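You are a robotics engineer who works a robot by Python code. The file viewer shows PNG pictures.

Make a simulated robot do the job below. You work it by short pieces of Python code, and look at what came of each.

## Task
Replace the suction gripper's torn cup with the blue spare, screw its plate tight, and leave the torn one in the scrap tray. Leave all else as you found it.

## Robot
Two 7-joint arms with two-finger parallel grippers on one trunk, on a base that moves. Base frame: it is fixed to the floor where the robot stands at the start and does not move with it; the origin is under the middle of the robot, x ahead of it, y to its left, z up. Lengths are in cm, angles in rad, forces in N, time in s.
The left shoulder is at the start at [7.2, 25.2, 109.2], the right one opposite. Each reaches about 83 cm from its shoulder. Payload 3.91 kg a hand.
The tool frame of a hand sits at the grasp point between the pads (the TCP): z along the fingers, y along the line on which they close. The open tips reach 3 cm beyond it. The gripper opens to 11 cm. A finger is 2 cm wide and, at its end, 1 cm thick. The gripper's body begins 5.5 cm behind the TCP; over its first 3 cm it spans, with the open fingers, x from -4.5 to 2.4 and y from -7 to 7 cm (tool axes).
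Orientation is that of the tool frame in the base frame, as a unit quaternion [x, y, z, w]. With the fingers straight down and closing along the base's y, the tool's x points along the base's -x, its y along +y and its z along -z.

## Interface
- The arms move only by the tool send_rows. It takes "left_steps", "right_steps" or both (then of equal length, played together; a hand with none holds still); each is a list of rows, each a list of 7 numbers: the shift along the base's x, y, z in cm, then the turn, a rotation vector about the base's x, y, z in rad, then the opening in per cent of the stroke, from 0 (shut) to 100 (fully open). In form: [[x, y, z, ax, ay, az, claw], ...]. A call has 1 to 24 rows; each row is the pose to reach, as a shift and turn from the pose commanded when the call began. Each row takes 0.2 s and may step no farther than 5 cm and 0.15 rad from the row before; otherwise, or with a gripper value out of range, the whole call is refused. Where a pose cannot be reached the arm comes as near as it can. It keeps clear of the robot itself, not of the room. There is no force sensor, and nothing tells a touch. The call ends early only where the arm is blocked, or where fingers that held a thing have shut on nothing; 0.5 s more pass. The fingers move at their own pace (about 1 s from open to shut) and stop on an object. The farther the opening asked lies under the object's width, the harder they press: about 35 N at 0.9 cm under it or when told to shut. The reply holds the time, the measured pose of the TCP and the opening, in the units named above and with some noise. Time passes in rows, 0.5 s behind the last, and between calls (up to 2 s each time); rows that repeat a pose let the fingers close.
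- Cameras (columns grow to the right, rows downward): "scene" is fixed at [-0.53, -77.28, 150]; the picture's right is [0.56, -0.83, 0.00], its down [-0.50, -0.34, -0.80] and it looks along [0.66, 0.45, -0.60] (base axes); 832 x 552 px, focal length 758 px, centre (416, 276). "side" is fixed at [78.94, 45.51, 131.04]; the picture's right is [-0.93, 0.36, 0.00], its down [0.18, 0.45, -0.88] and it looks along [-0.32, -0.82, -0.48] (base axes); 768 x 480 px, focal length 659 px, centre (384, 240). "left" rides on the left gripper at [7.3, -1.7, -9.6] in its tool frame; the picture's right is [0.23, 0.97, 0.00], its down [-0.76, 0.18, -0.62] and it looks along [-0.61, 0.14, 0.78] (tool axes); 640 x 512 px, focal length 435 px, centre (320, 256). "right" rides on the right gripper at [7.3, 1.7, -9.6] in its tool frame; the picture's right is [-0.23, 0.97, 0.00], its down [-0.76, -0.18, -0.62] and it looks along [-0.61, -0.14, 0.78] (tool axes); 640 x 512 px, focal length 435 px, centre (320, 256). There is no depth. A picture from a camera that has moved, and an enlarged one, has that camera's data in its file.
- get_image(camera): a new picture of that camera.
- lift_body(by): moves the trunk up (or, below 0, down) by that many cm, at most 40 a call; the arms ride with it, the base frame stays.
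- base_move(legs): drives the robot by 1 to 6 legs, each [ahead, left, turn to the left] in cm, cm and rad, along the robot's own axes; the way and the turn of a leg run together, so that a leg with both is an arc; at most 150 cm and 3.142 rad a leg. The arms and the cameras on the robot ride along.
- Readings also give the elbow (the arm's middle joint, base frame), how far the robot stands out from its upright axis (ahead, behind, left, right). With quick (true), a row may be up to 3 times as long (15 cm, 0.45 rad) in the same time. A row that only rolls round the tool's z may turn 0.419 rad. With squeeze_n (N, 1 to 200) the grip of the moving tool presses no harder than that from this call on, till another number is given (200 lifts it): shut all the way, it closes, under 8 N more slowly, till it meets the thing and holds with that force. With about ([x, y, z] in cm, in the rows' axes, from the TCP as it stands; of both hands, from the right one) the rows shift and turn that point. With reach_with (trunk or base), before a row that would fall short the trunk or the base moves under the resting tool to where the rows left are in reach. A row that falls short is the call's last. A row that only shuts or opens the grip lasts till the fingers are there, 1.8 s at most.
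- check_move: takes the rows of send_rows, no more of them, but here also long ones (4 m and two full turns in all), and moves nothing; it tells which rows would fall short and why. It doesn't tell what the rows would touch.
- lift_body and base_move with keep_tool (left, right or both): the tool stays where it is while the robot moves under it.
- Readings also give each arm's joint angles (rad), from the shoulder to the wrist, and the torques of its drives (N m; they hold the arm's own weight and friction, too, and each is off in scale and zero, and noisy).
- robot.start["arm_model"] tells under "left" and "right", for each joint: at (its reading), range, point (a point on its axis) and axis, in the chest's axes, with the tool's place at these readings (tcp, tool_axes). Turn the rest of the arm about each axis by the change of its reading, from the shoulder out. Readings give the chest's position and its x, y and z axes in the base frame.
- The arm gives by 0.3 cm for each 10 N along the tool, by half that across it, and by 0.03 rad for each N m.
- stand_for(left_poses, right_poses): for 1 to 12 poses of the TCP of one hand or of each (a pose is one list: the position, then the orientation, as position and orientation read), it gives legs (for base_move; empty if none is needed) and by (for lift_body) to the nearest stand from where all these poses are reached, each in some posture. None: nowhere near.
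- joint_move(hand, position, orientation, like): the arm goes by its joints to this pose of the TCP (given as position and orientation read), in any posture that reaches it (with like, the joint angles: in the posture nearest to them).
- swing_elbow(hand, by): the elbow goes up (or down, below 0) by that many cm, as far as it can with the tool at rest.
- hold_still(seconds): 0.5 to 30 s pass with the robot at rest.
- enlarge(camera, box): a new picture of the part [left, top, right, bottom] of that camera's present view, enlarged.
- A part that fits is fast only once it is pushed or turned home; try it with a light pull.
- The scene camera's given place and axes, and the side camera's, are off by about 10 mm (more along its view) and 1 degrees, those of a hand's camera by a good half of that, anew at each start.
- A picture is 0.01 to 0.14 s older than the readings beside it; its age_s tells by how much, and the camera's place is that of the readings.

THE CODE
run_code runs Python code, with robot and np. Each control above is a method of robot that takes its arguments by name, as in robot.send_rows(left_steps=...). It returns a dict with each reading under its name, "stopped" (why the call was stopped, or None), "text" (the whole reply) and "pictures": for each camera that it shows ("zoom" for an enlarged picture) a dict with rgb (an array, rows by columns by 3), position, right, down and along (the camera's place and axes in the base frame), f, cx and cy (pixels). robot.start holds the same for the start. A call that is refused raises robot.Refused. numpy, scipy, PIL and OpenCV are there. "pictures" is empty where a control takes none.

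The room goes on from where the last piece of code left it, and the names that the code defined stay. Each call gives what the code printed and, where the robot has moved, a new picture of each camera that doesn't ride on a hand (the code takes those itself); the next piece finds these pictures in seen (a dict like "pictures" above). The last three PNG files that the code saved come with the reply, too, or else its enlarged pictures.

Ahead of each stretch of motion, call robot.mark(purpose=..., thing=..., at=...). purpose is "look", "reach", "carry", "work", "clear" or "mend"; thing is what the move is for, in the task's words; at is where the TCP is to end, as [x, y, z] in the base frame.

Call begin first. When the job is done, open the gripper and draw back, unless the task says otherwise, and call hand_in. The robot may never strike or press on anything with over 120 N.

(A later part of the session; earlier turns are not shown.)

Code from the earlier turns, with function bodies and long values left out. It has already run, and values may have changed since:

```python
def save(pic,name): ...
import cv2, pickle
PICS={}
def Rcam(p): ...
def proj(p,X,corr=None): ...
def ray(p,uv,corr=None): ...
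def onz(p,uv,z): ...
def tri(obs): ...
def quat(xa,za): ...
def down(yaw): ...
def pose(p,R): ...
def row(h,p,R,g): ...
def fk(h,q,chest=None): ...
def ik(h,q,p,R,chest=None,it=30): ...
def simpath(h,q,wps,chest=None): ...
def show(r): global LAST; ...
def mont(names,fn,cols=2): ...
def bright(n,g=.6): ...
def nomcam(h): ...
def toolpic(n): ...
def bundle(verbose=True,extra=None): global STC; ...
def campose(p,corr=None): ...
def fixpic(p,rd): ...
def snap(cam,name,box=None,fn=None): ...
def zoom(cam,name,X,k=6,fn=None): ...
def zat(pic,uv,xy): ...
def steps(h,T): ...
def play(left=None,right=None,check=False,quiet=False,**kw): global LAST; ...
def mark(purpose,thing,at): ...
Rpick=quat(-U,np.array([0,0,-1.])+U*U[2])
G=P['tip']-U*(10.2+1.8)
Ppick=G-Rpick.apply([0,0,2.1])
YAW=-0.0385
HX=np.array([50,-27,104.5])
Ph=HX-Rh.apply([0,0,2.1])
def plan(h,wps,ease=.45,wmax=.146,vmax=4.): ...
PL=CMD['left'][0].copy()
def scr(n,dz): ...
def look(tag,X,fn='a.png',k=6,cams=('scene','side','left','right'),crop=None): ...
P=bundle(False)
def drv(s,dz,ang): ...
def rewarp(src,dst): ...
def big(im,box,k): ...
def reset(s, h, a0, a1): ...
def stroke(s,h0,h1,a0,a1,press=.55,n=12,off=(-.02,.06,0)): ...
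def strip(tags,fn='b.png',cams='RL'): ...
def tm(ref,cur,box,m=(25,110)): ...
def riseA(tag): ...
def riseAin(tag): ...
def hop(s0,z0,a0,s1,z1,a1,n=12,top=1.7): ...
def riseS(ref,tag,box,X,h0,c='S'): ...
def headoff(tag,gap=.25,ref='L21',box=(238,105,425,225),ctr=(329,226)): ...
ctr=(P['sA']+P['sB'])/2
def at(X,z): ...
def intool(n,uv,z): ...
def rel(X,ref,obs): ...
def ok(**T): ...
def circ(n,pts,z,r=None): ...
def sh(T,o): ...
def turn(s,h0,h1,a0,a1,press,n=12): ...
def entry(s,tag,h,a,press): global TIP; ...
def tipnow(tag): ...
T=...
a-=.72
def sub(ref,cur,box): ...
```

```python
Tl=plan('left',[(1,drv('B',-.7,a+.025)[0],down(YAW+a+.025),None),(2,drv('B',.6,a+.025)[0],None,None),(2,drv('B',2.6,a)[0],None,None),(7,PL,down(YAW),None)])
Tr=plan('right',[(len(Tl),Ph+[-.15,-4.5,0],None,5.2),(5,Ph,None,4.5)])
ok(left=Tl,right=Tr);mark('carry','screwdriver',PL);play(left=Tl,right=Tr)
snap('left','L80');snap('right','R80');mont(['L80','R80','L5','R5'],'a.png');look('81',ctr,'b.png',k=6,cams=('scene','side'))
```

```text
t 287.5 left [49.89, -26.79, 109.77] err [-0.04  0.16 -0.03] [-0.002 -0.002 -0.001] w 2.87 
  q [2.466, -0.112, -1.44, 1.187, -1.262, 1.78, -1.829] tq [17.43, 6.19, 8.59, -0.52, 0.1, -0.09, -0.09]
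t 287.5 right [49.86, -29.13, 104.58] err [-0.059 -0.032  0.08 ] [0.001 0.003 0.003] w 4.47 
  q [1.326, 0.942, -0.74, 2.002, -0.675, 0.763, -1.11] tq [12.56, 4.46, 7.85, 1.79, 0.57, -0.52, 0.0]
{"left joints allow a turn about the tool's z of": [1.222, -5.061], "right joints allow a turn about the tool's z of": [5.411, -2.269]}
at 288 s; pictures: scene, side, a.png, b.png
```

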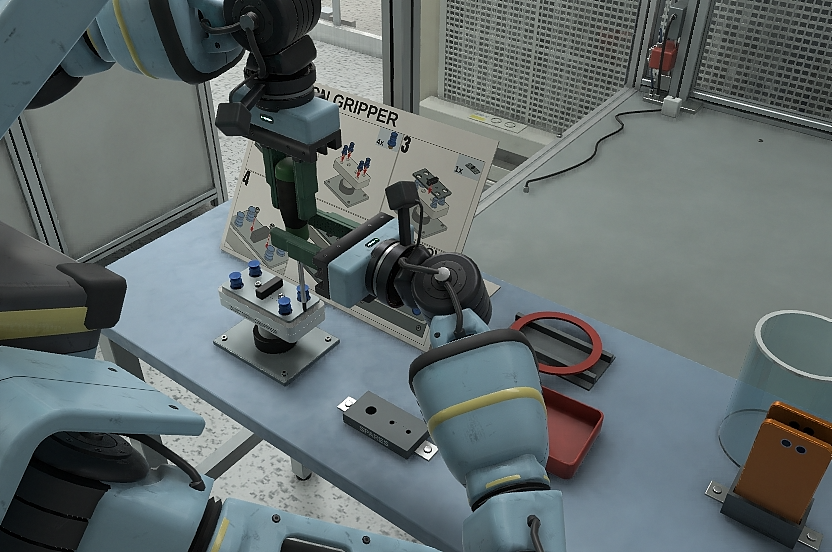

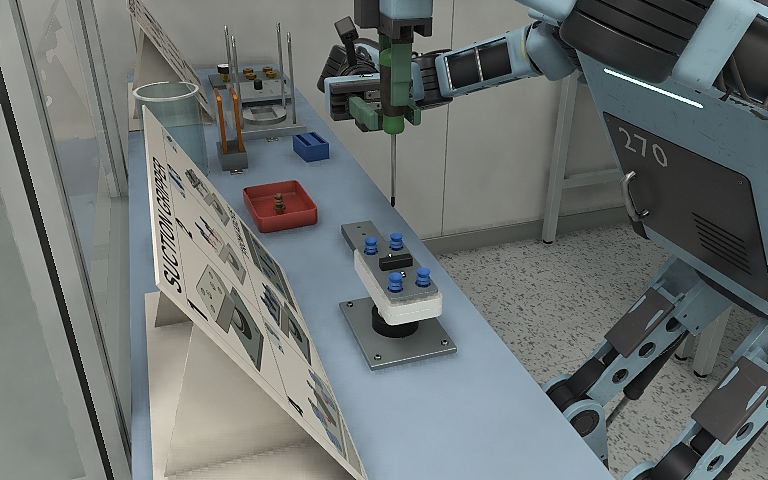

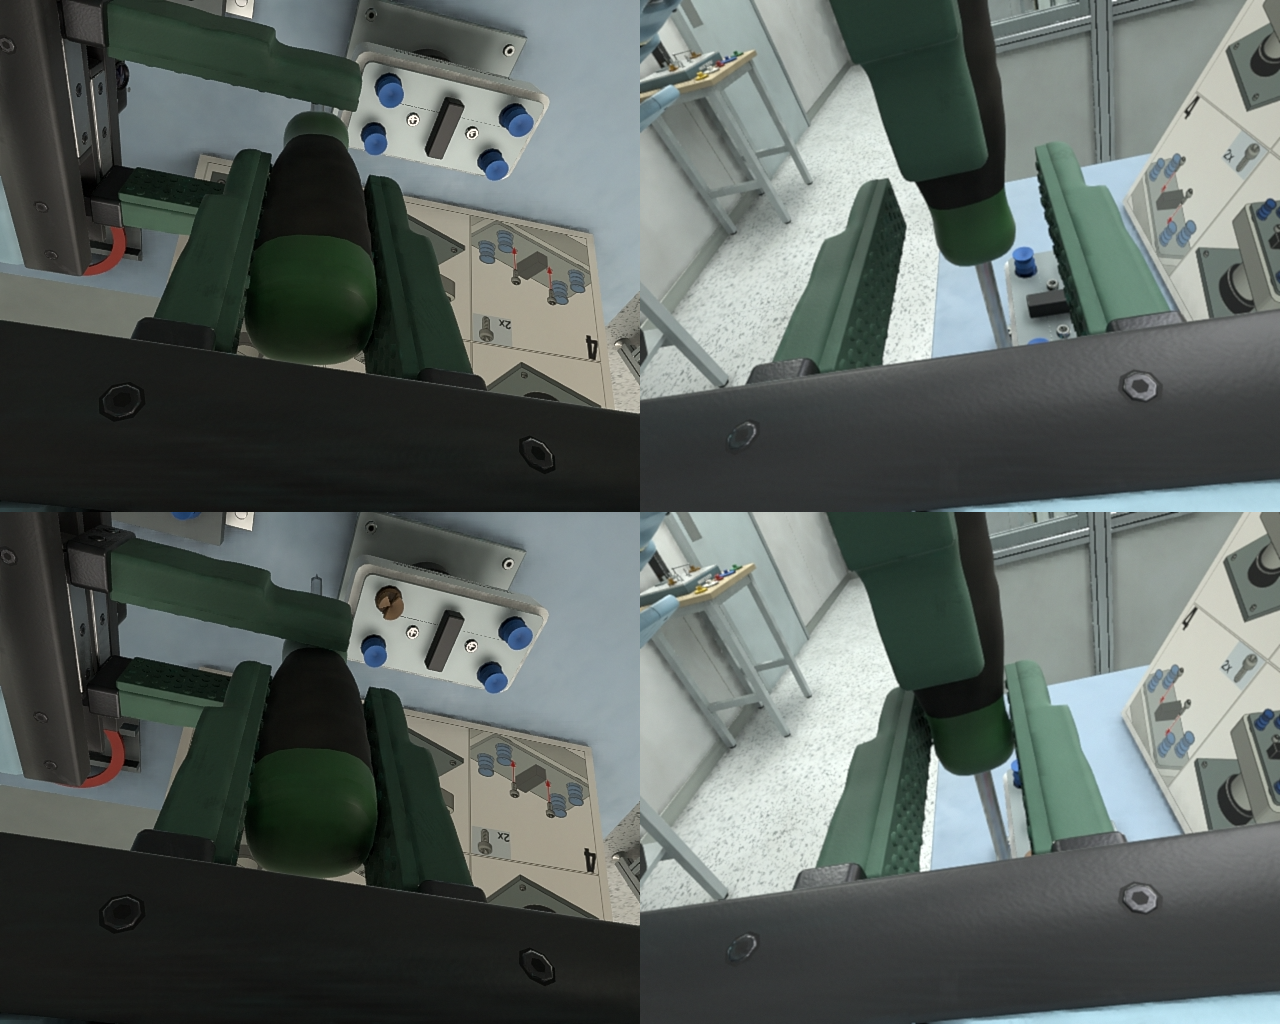

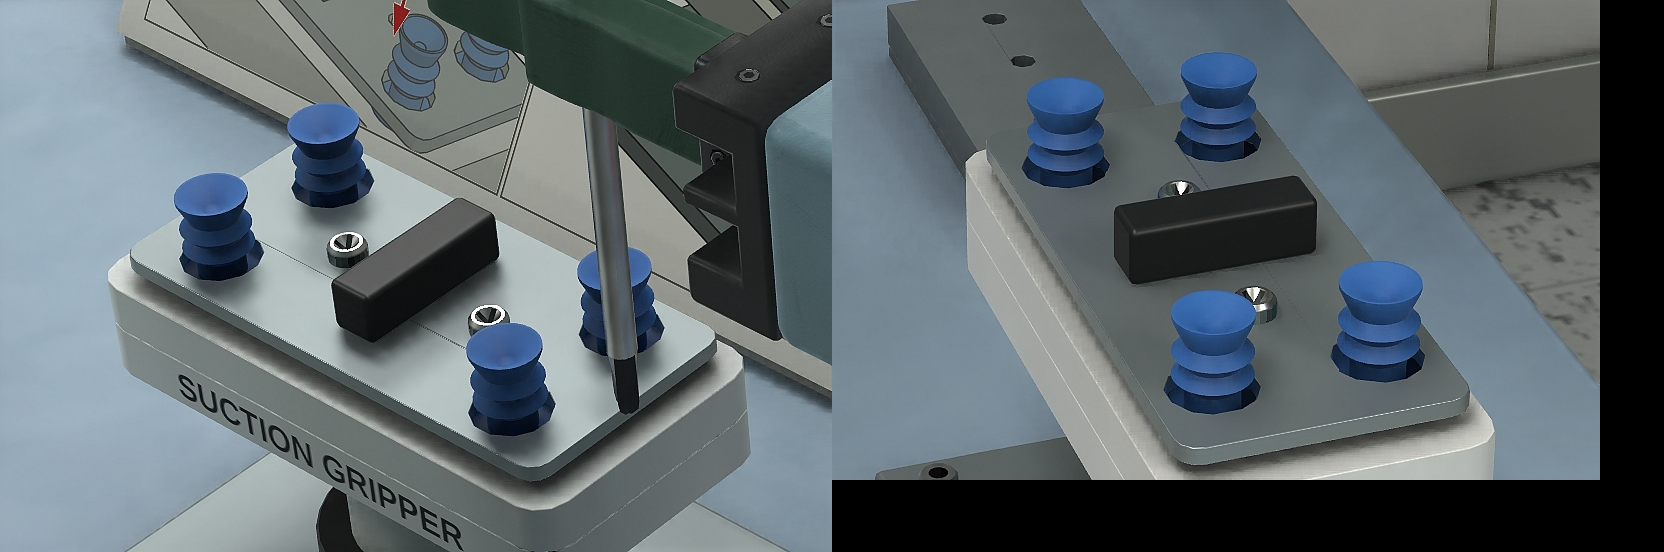

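```python
mark('reach','screwdriver',Ph)
r=play(right=plan('right',[(1,None,None,0)]),squeeze_n=200)
assert 2.5<r['right_gripper_width']<2.8
mark('clear','screwdriver',HX+[0,0,12.7])
play(left=plan('left',[(1,None,None,5.2),(5,PL+[0,0,7.5],None,None)]))
snap('right','R82',None,'a.png')
Rmid=quat([.9,-.45,.5],[.33,.58,-.7])
Tr=plan('right',[(9,[48,-46,99],Rmid,None),(7,Ppick+[0,0.2,3],Rpick,None),(1.5,Ppick+[0,0,1.],None,None)],wmax=.148)
Tl=plan('left',[(14,[47,0,116],None,11)])
print(len(Tr),steps('right',Tr));play(left=Tl,right=Tr,check=True)
for p,R,g in Tr[::2]: print(np.round(p+R.apply([-12,0,2.1]),1),np.round(p+R.apply([8.5,0,2.1]),1))
```

```text
t 288.3 right [49.89, -29.11, 104.57] err [-0.029 -0.012  0.07 ] [ 0. -0.  0.] w 2.63 
  q [1.326, 0.941, -0.74, 2.002, -0.675, 0.763, -1.11] tq [12.26, 4.77, 8.03, 2.02, 0.65, -0.4, -0.03]
{"right joints allow a turn about the tool's z of": [5.411, -2.269]}
t 290.7 left [49.88, -26.89, 117.27] err [-0.05  0.06 -0.03] [-0.002 -0.002 -0.003] w 5.17 
  q [2.704, -0.169, -1.576, 0.969, -1.011, 1.805, -1.979] tq [16.82, 7.7, 7.02, -2.25, 0.13, 0.02, -0.09]
{"left joints allow a turn about the tool's z of": [1.047, -0.698]}
24 (np.float64(2.3146839388128253), 0.1441884257382303)
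left 24 rows, max step (np.float64(2.4607951588861625), 0.0)
right 24 rows, max step (np.float64(2.3146839388128253), 0.1441884257382303)
every row is in reach
[ 49.  -28.3  92.2] [ 50.7 -27.8 112.6]
[ 46.2 -31.6  91.7] [ 52.5 -30.4 111.2]
[ 43.5 -34.6  91.8] [ 54.2 -33.5 109.3]
[ 41.  -37.1  92.4] [ 55.6 -37.1 106.8]
[ 39.  -39.3  93.3] [ 56.4 -40.9 104. ]
[ 37.7 -41.2  94.2] [ 56.7 -45.1 100.8]
[ 37.7 -42.4  94.2] [ 56.4 -49.9  98. ]
[ 38.6 -43.4  93.3] [ 55.4 -55.   95.3]
[ 40.1 -44.7  91.7] [ 53.9 -59.9  92.7]
[ 42.  -46.5  89.5] [ 51.9 -64.4  90.1]
[ 44.2 -48.8  86.2] [ 49.6 -68.6  87.2]
[ 45.1 -50.2  82.7] [ 48.7 -70.3  84. ]
at 291 s; pictures: scene, side, a.png
```

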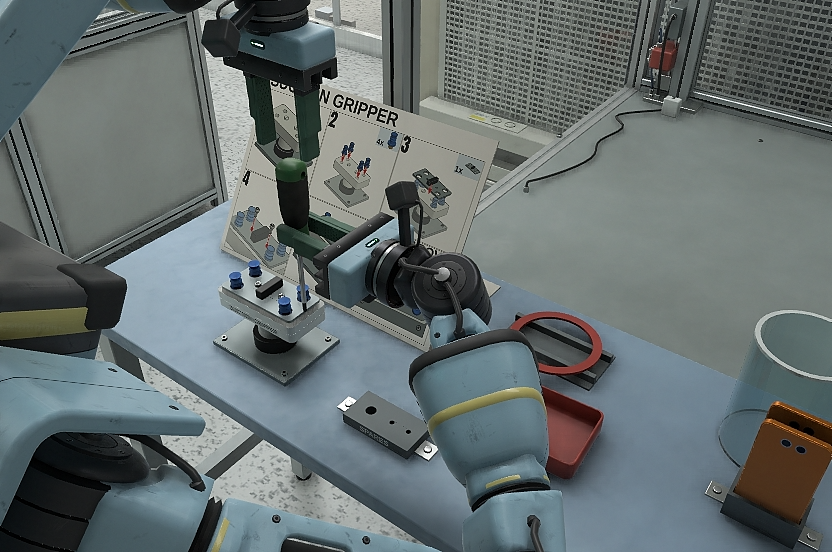

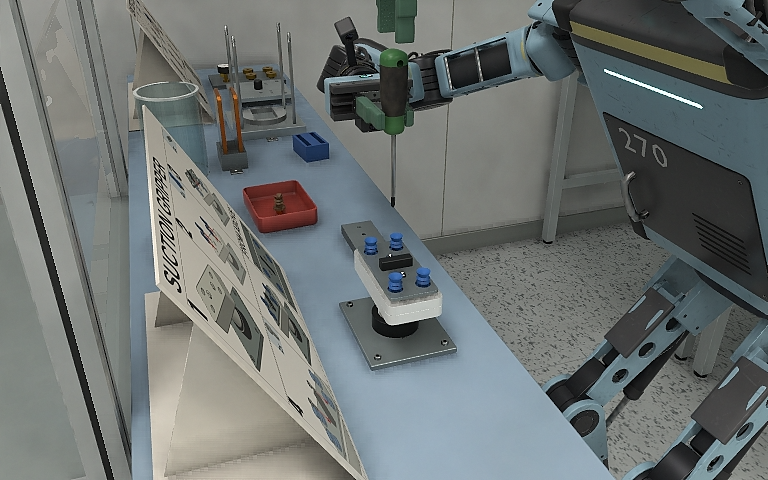

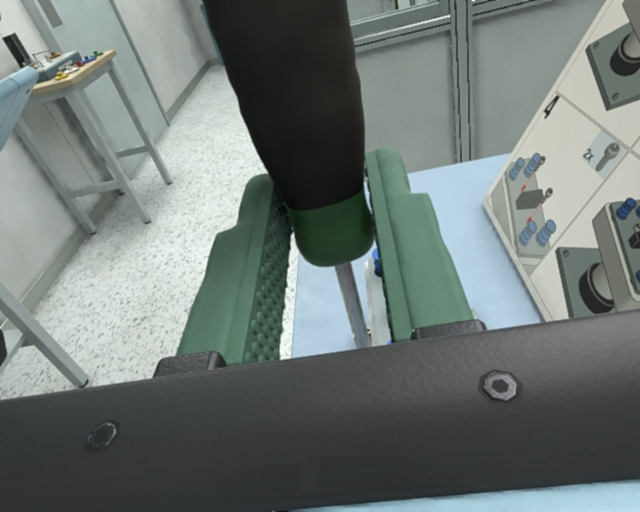

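```python
mark('carry','screwdriver',Ppick)
play(left=Tl,right=Tr)
snap('right','R83')
r=play(right=plan('right',[(4,Ppick+[0,0,-.03],None,None)]))
snap('right','R84');zoom('side','D84',G,4);mont(['R3','R84','D84'],'a.png')
```

```text
t 296.1 left [46.83, -0.21, 115.85] err [-0.17 -0.21 -0.15] [-0.002 -0.002 -0.003] w 10.98 
  q [2.738, 0.651, -1.607, 1.754, -1.0, 1.808, -2.019] tq [14.45, 0.3, 8.08, -2.08, 0.1, -0.08, -0.07]
t 296.1 right [47.13, -61.91, 84.44] err [-0.045  0.039  0.04 ] [-0.001  0.002  0.002] w 2.63 
  q [1.644, 1.367, -1.234, 1.927, -1.758, 1.525, 1.95] tq [10.34, 6.01, 8.87, 0.72, 0.04, 0.09, -0.05]
{"left joints allow a turn about the tool's z of": [1.047, -5.061], "right joints allow a turn about the tool's z of": [1.047, -4.887]}
t 297.0 right [47.12, -61.93, 83.43] err [-0.055  0.019  0.06 ] [-0.001  0.002  0.002] w 2.63 
  q [1.627, 1.363, -1.243, 1.922, -1.77, 1.503, 1.95] tq [8.62, 5.49, 8.25, 0.39, -0.01, -0.09, -0.04]
{"right joints allow a turn about the tool's z of": [1.047, -4.887]}
at 297 s; pictures: scene, side, a.png
```

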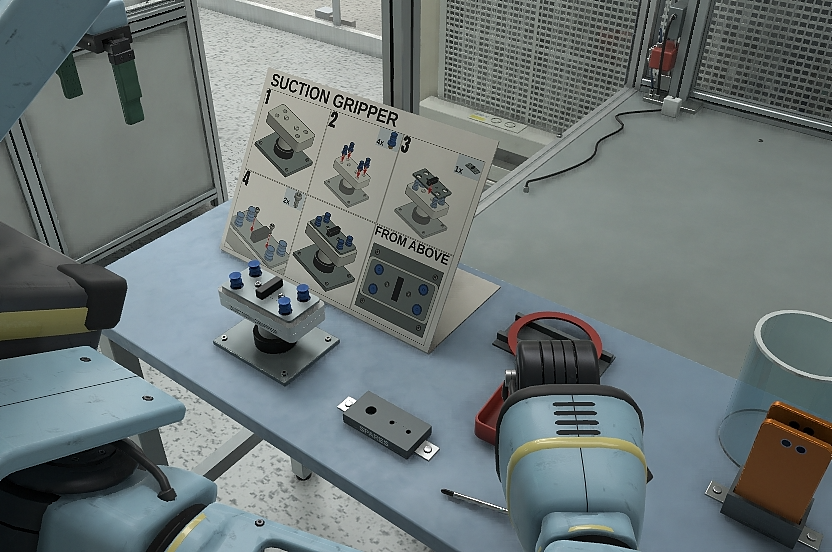

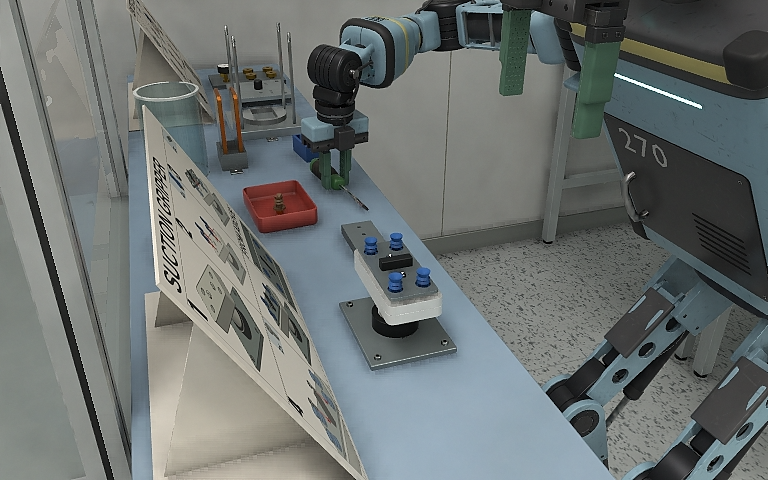

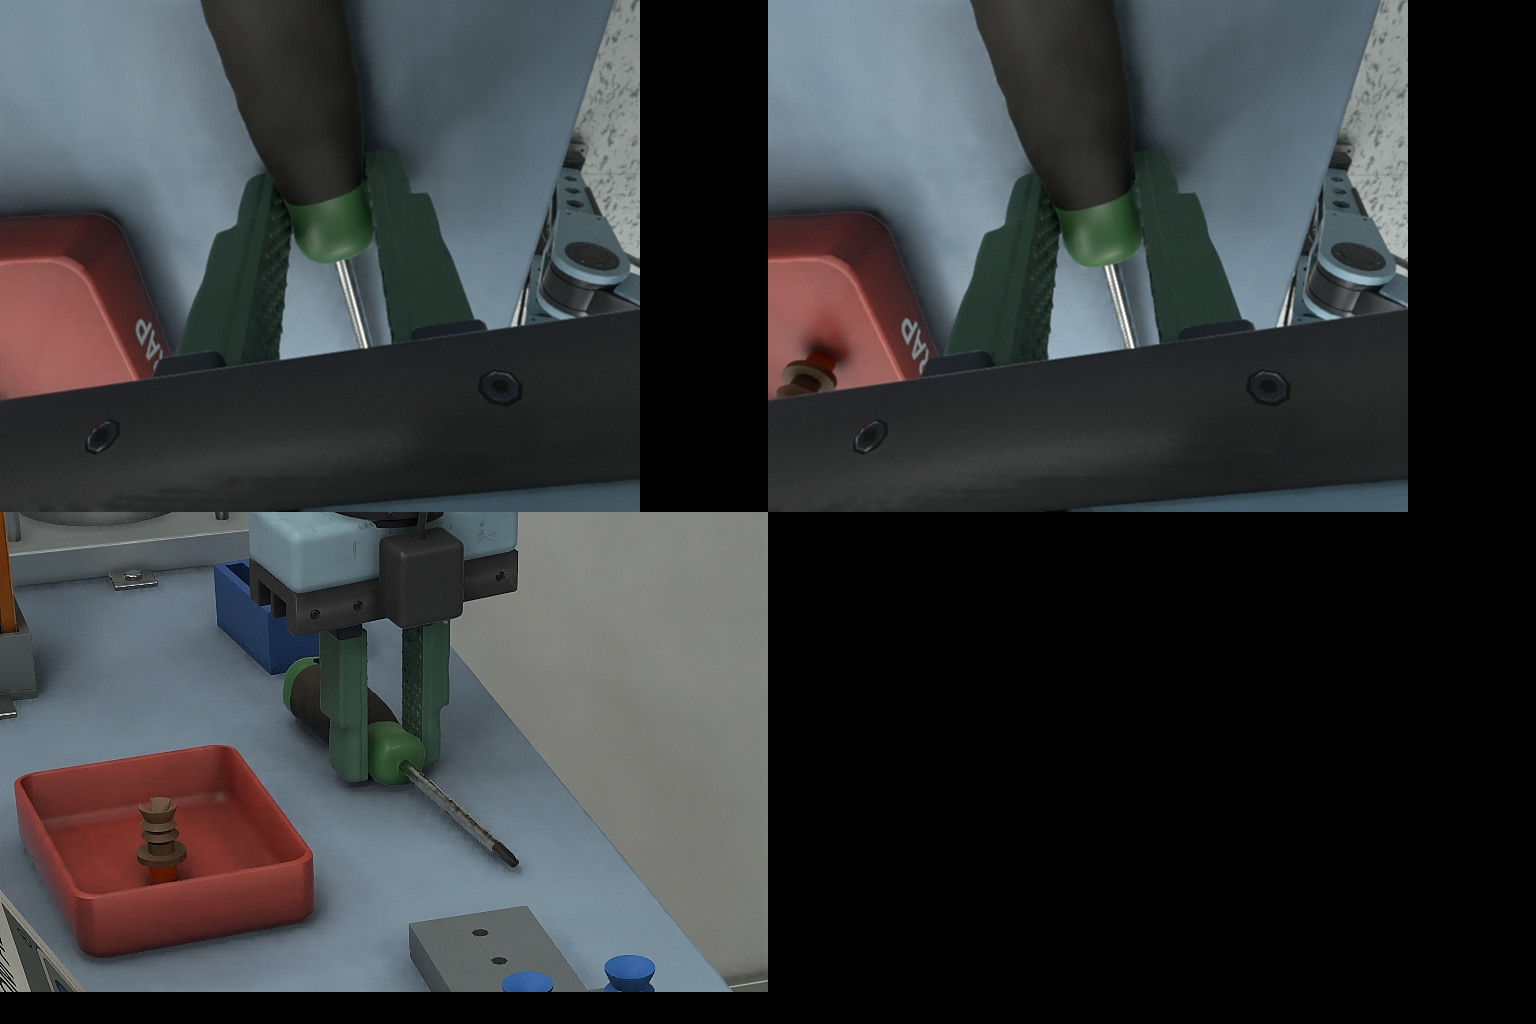

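```python
END=np.array([45,-60,100.])
T=plan('right',[(1,None,None,5.),(3,Ppick+[0,0,5],None,7),(5,END,None,11)])
ok(right=T);mark('clear','screwdriver',END);play(right=T)
snap('scene','SE');snap('side','DE');snap('right','RE')
look('90',ctr,'a.png',k=6,cams=('scene','side'))
snap('side','DEc',[230,120,400,245]);mont(['Dc','DEc'],'b.png');save(PICS['RE'],'c.png')
```

```text
t 299.5 right [44.99, -60.06, 99.92] err [-0.01 -0.06 -0.08] [-0.007  0.001  0.002] w 10.99 
  q [1.965, 1.361, -1.101, 2.007, -1.517, 1.92, 2.032] tq [9.04, 1.14, 8.02, -1.15, -0.03, 0.11, -0.07]
{"right joints allow a turn about the tool's z of": [0.873, -4.887]}
at 300 s; pictures: scene, side, a.png, b.png, c.png
```

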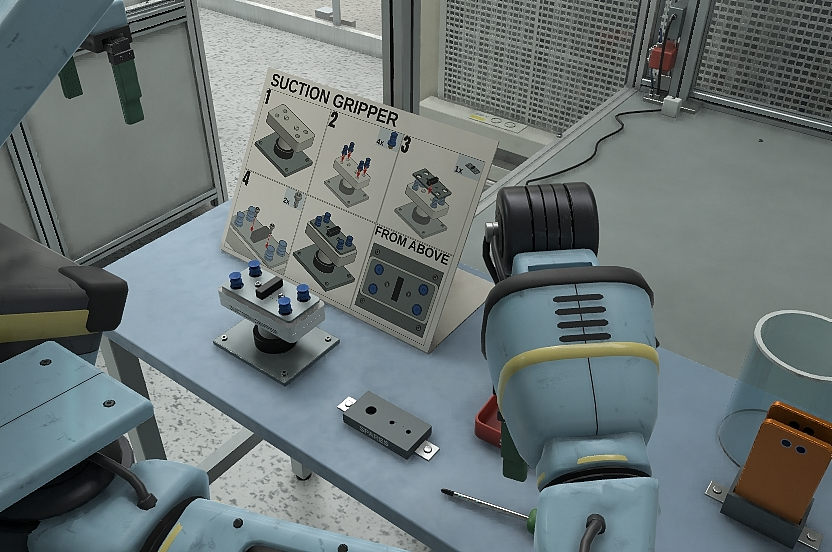

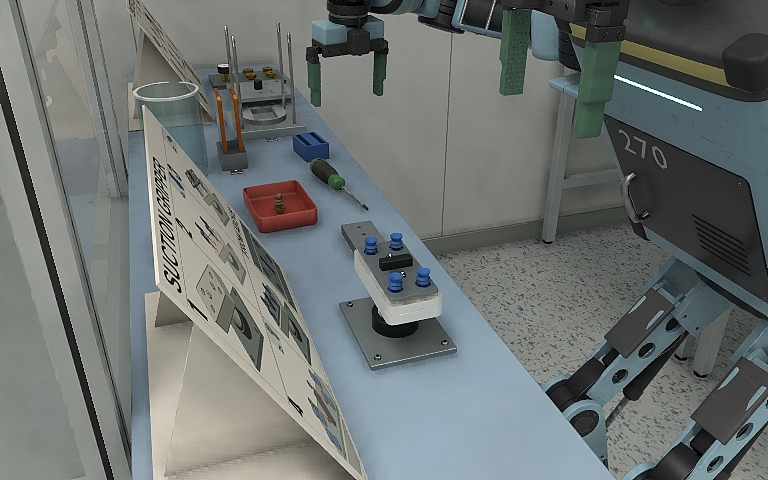

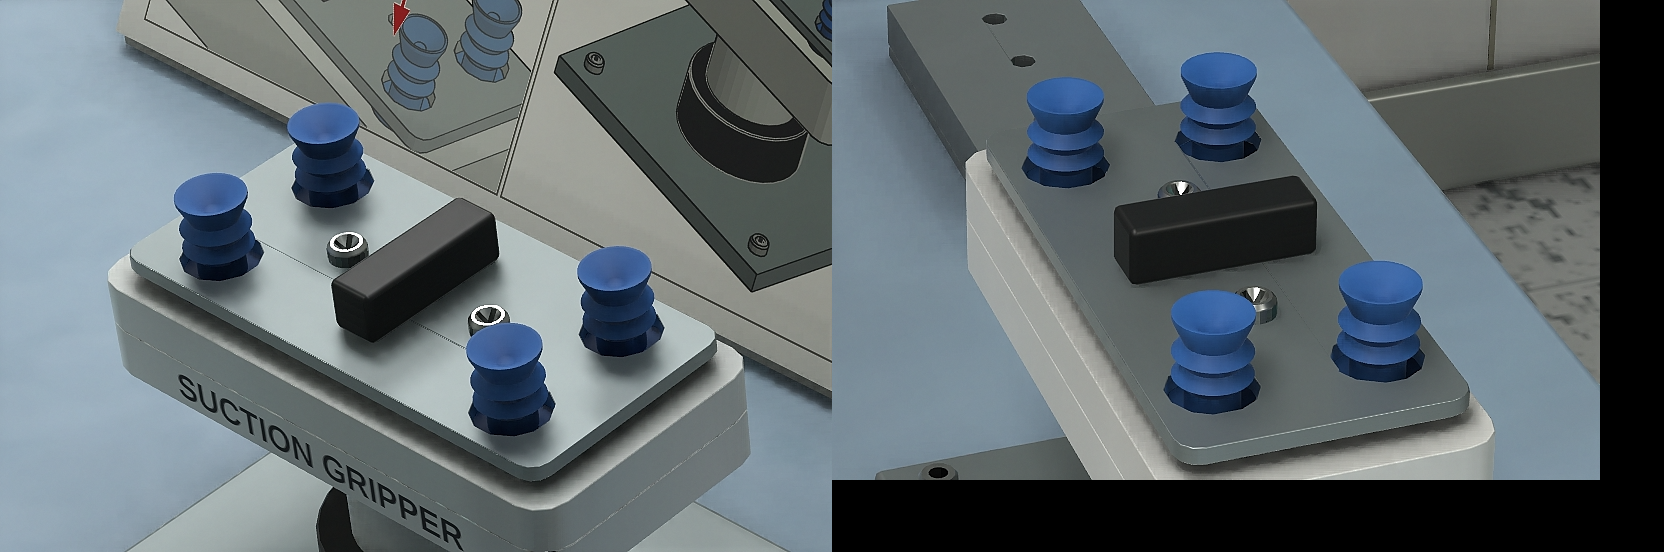

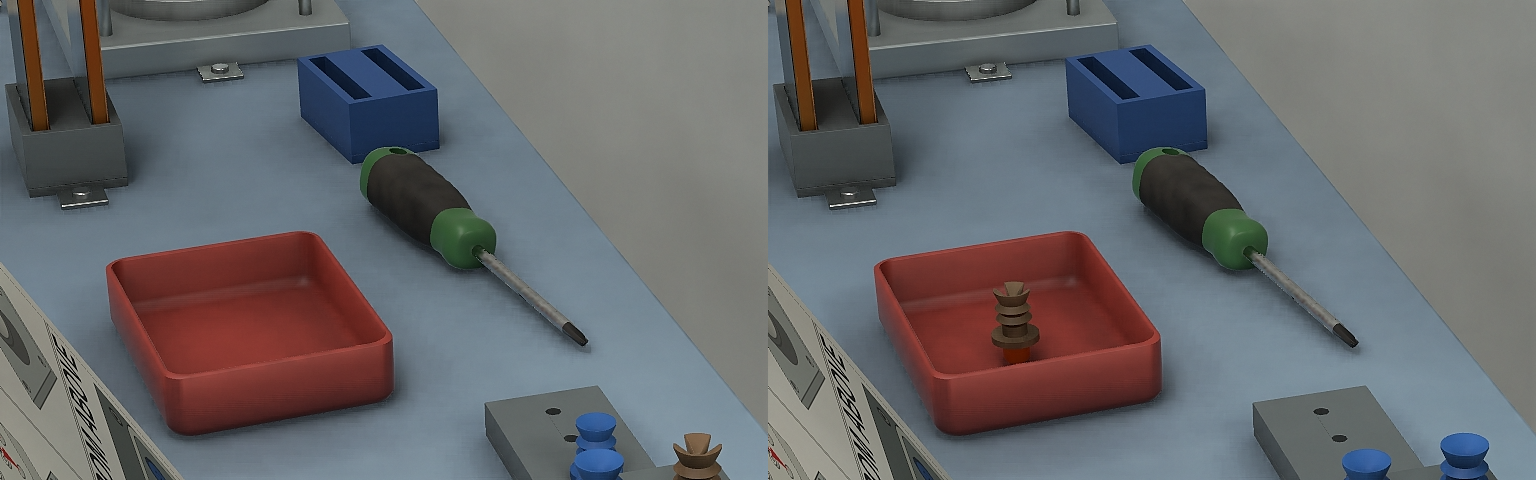

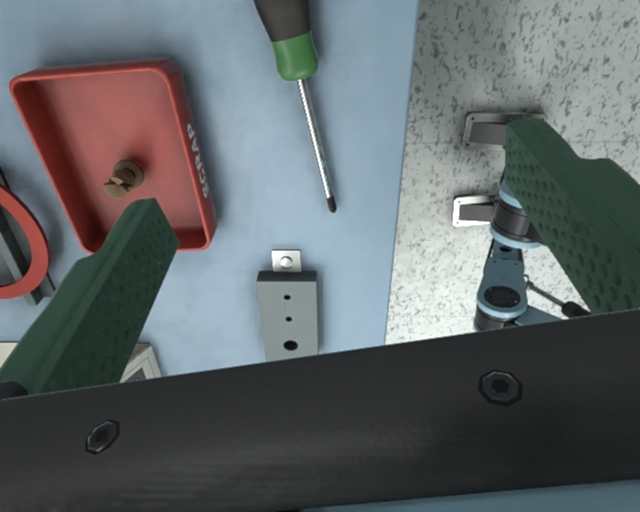

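Request:
hand_in()

```text
Handed in.
```

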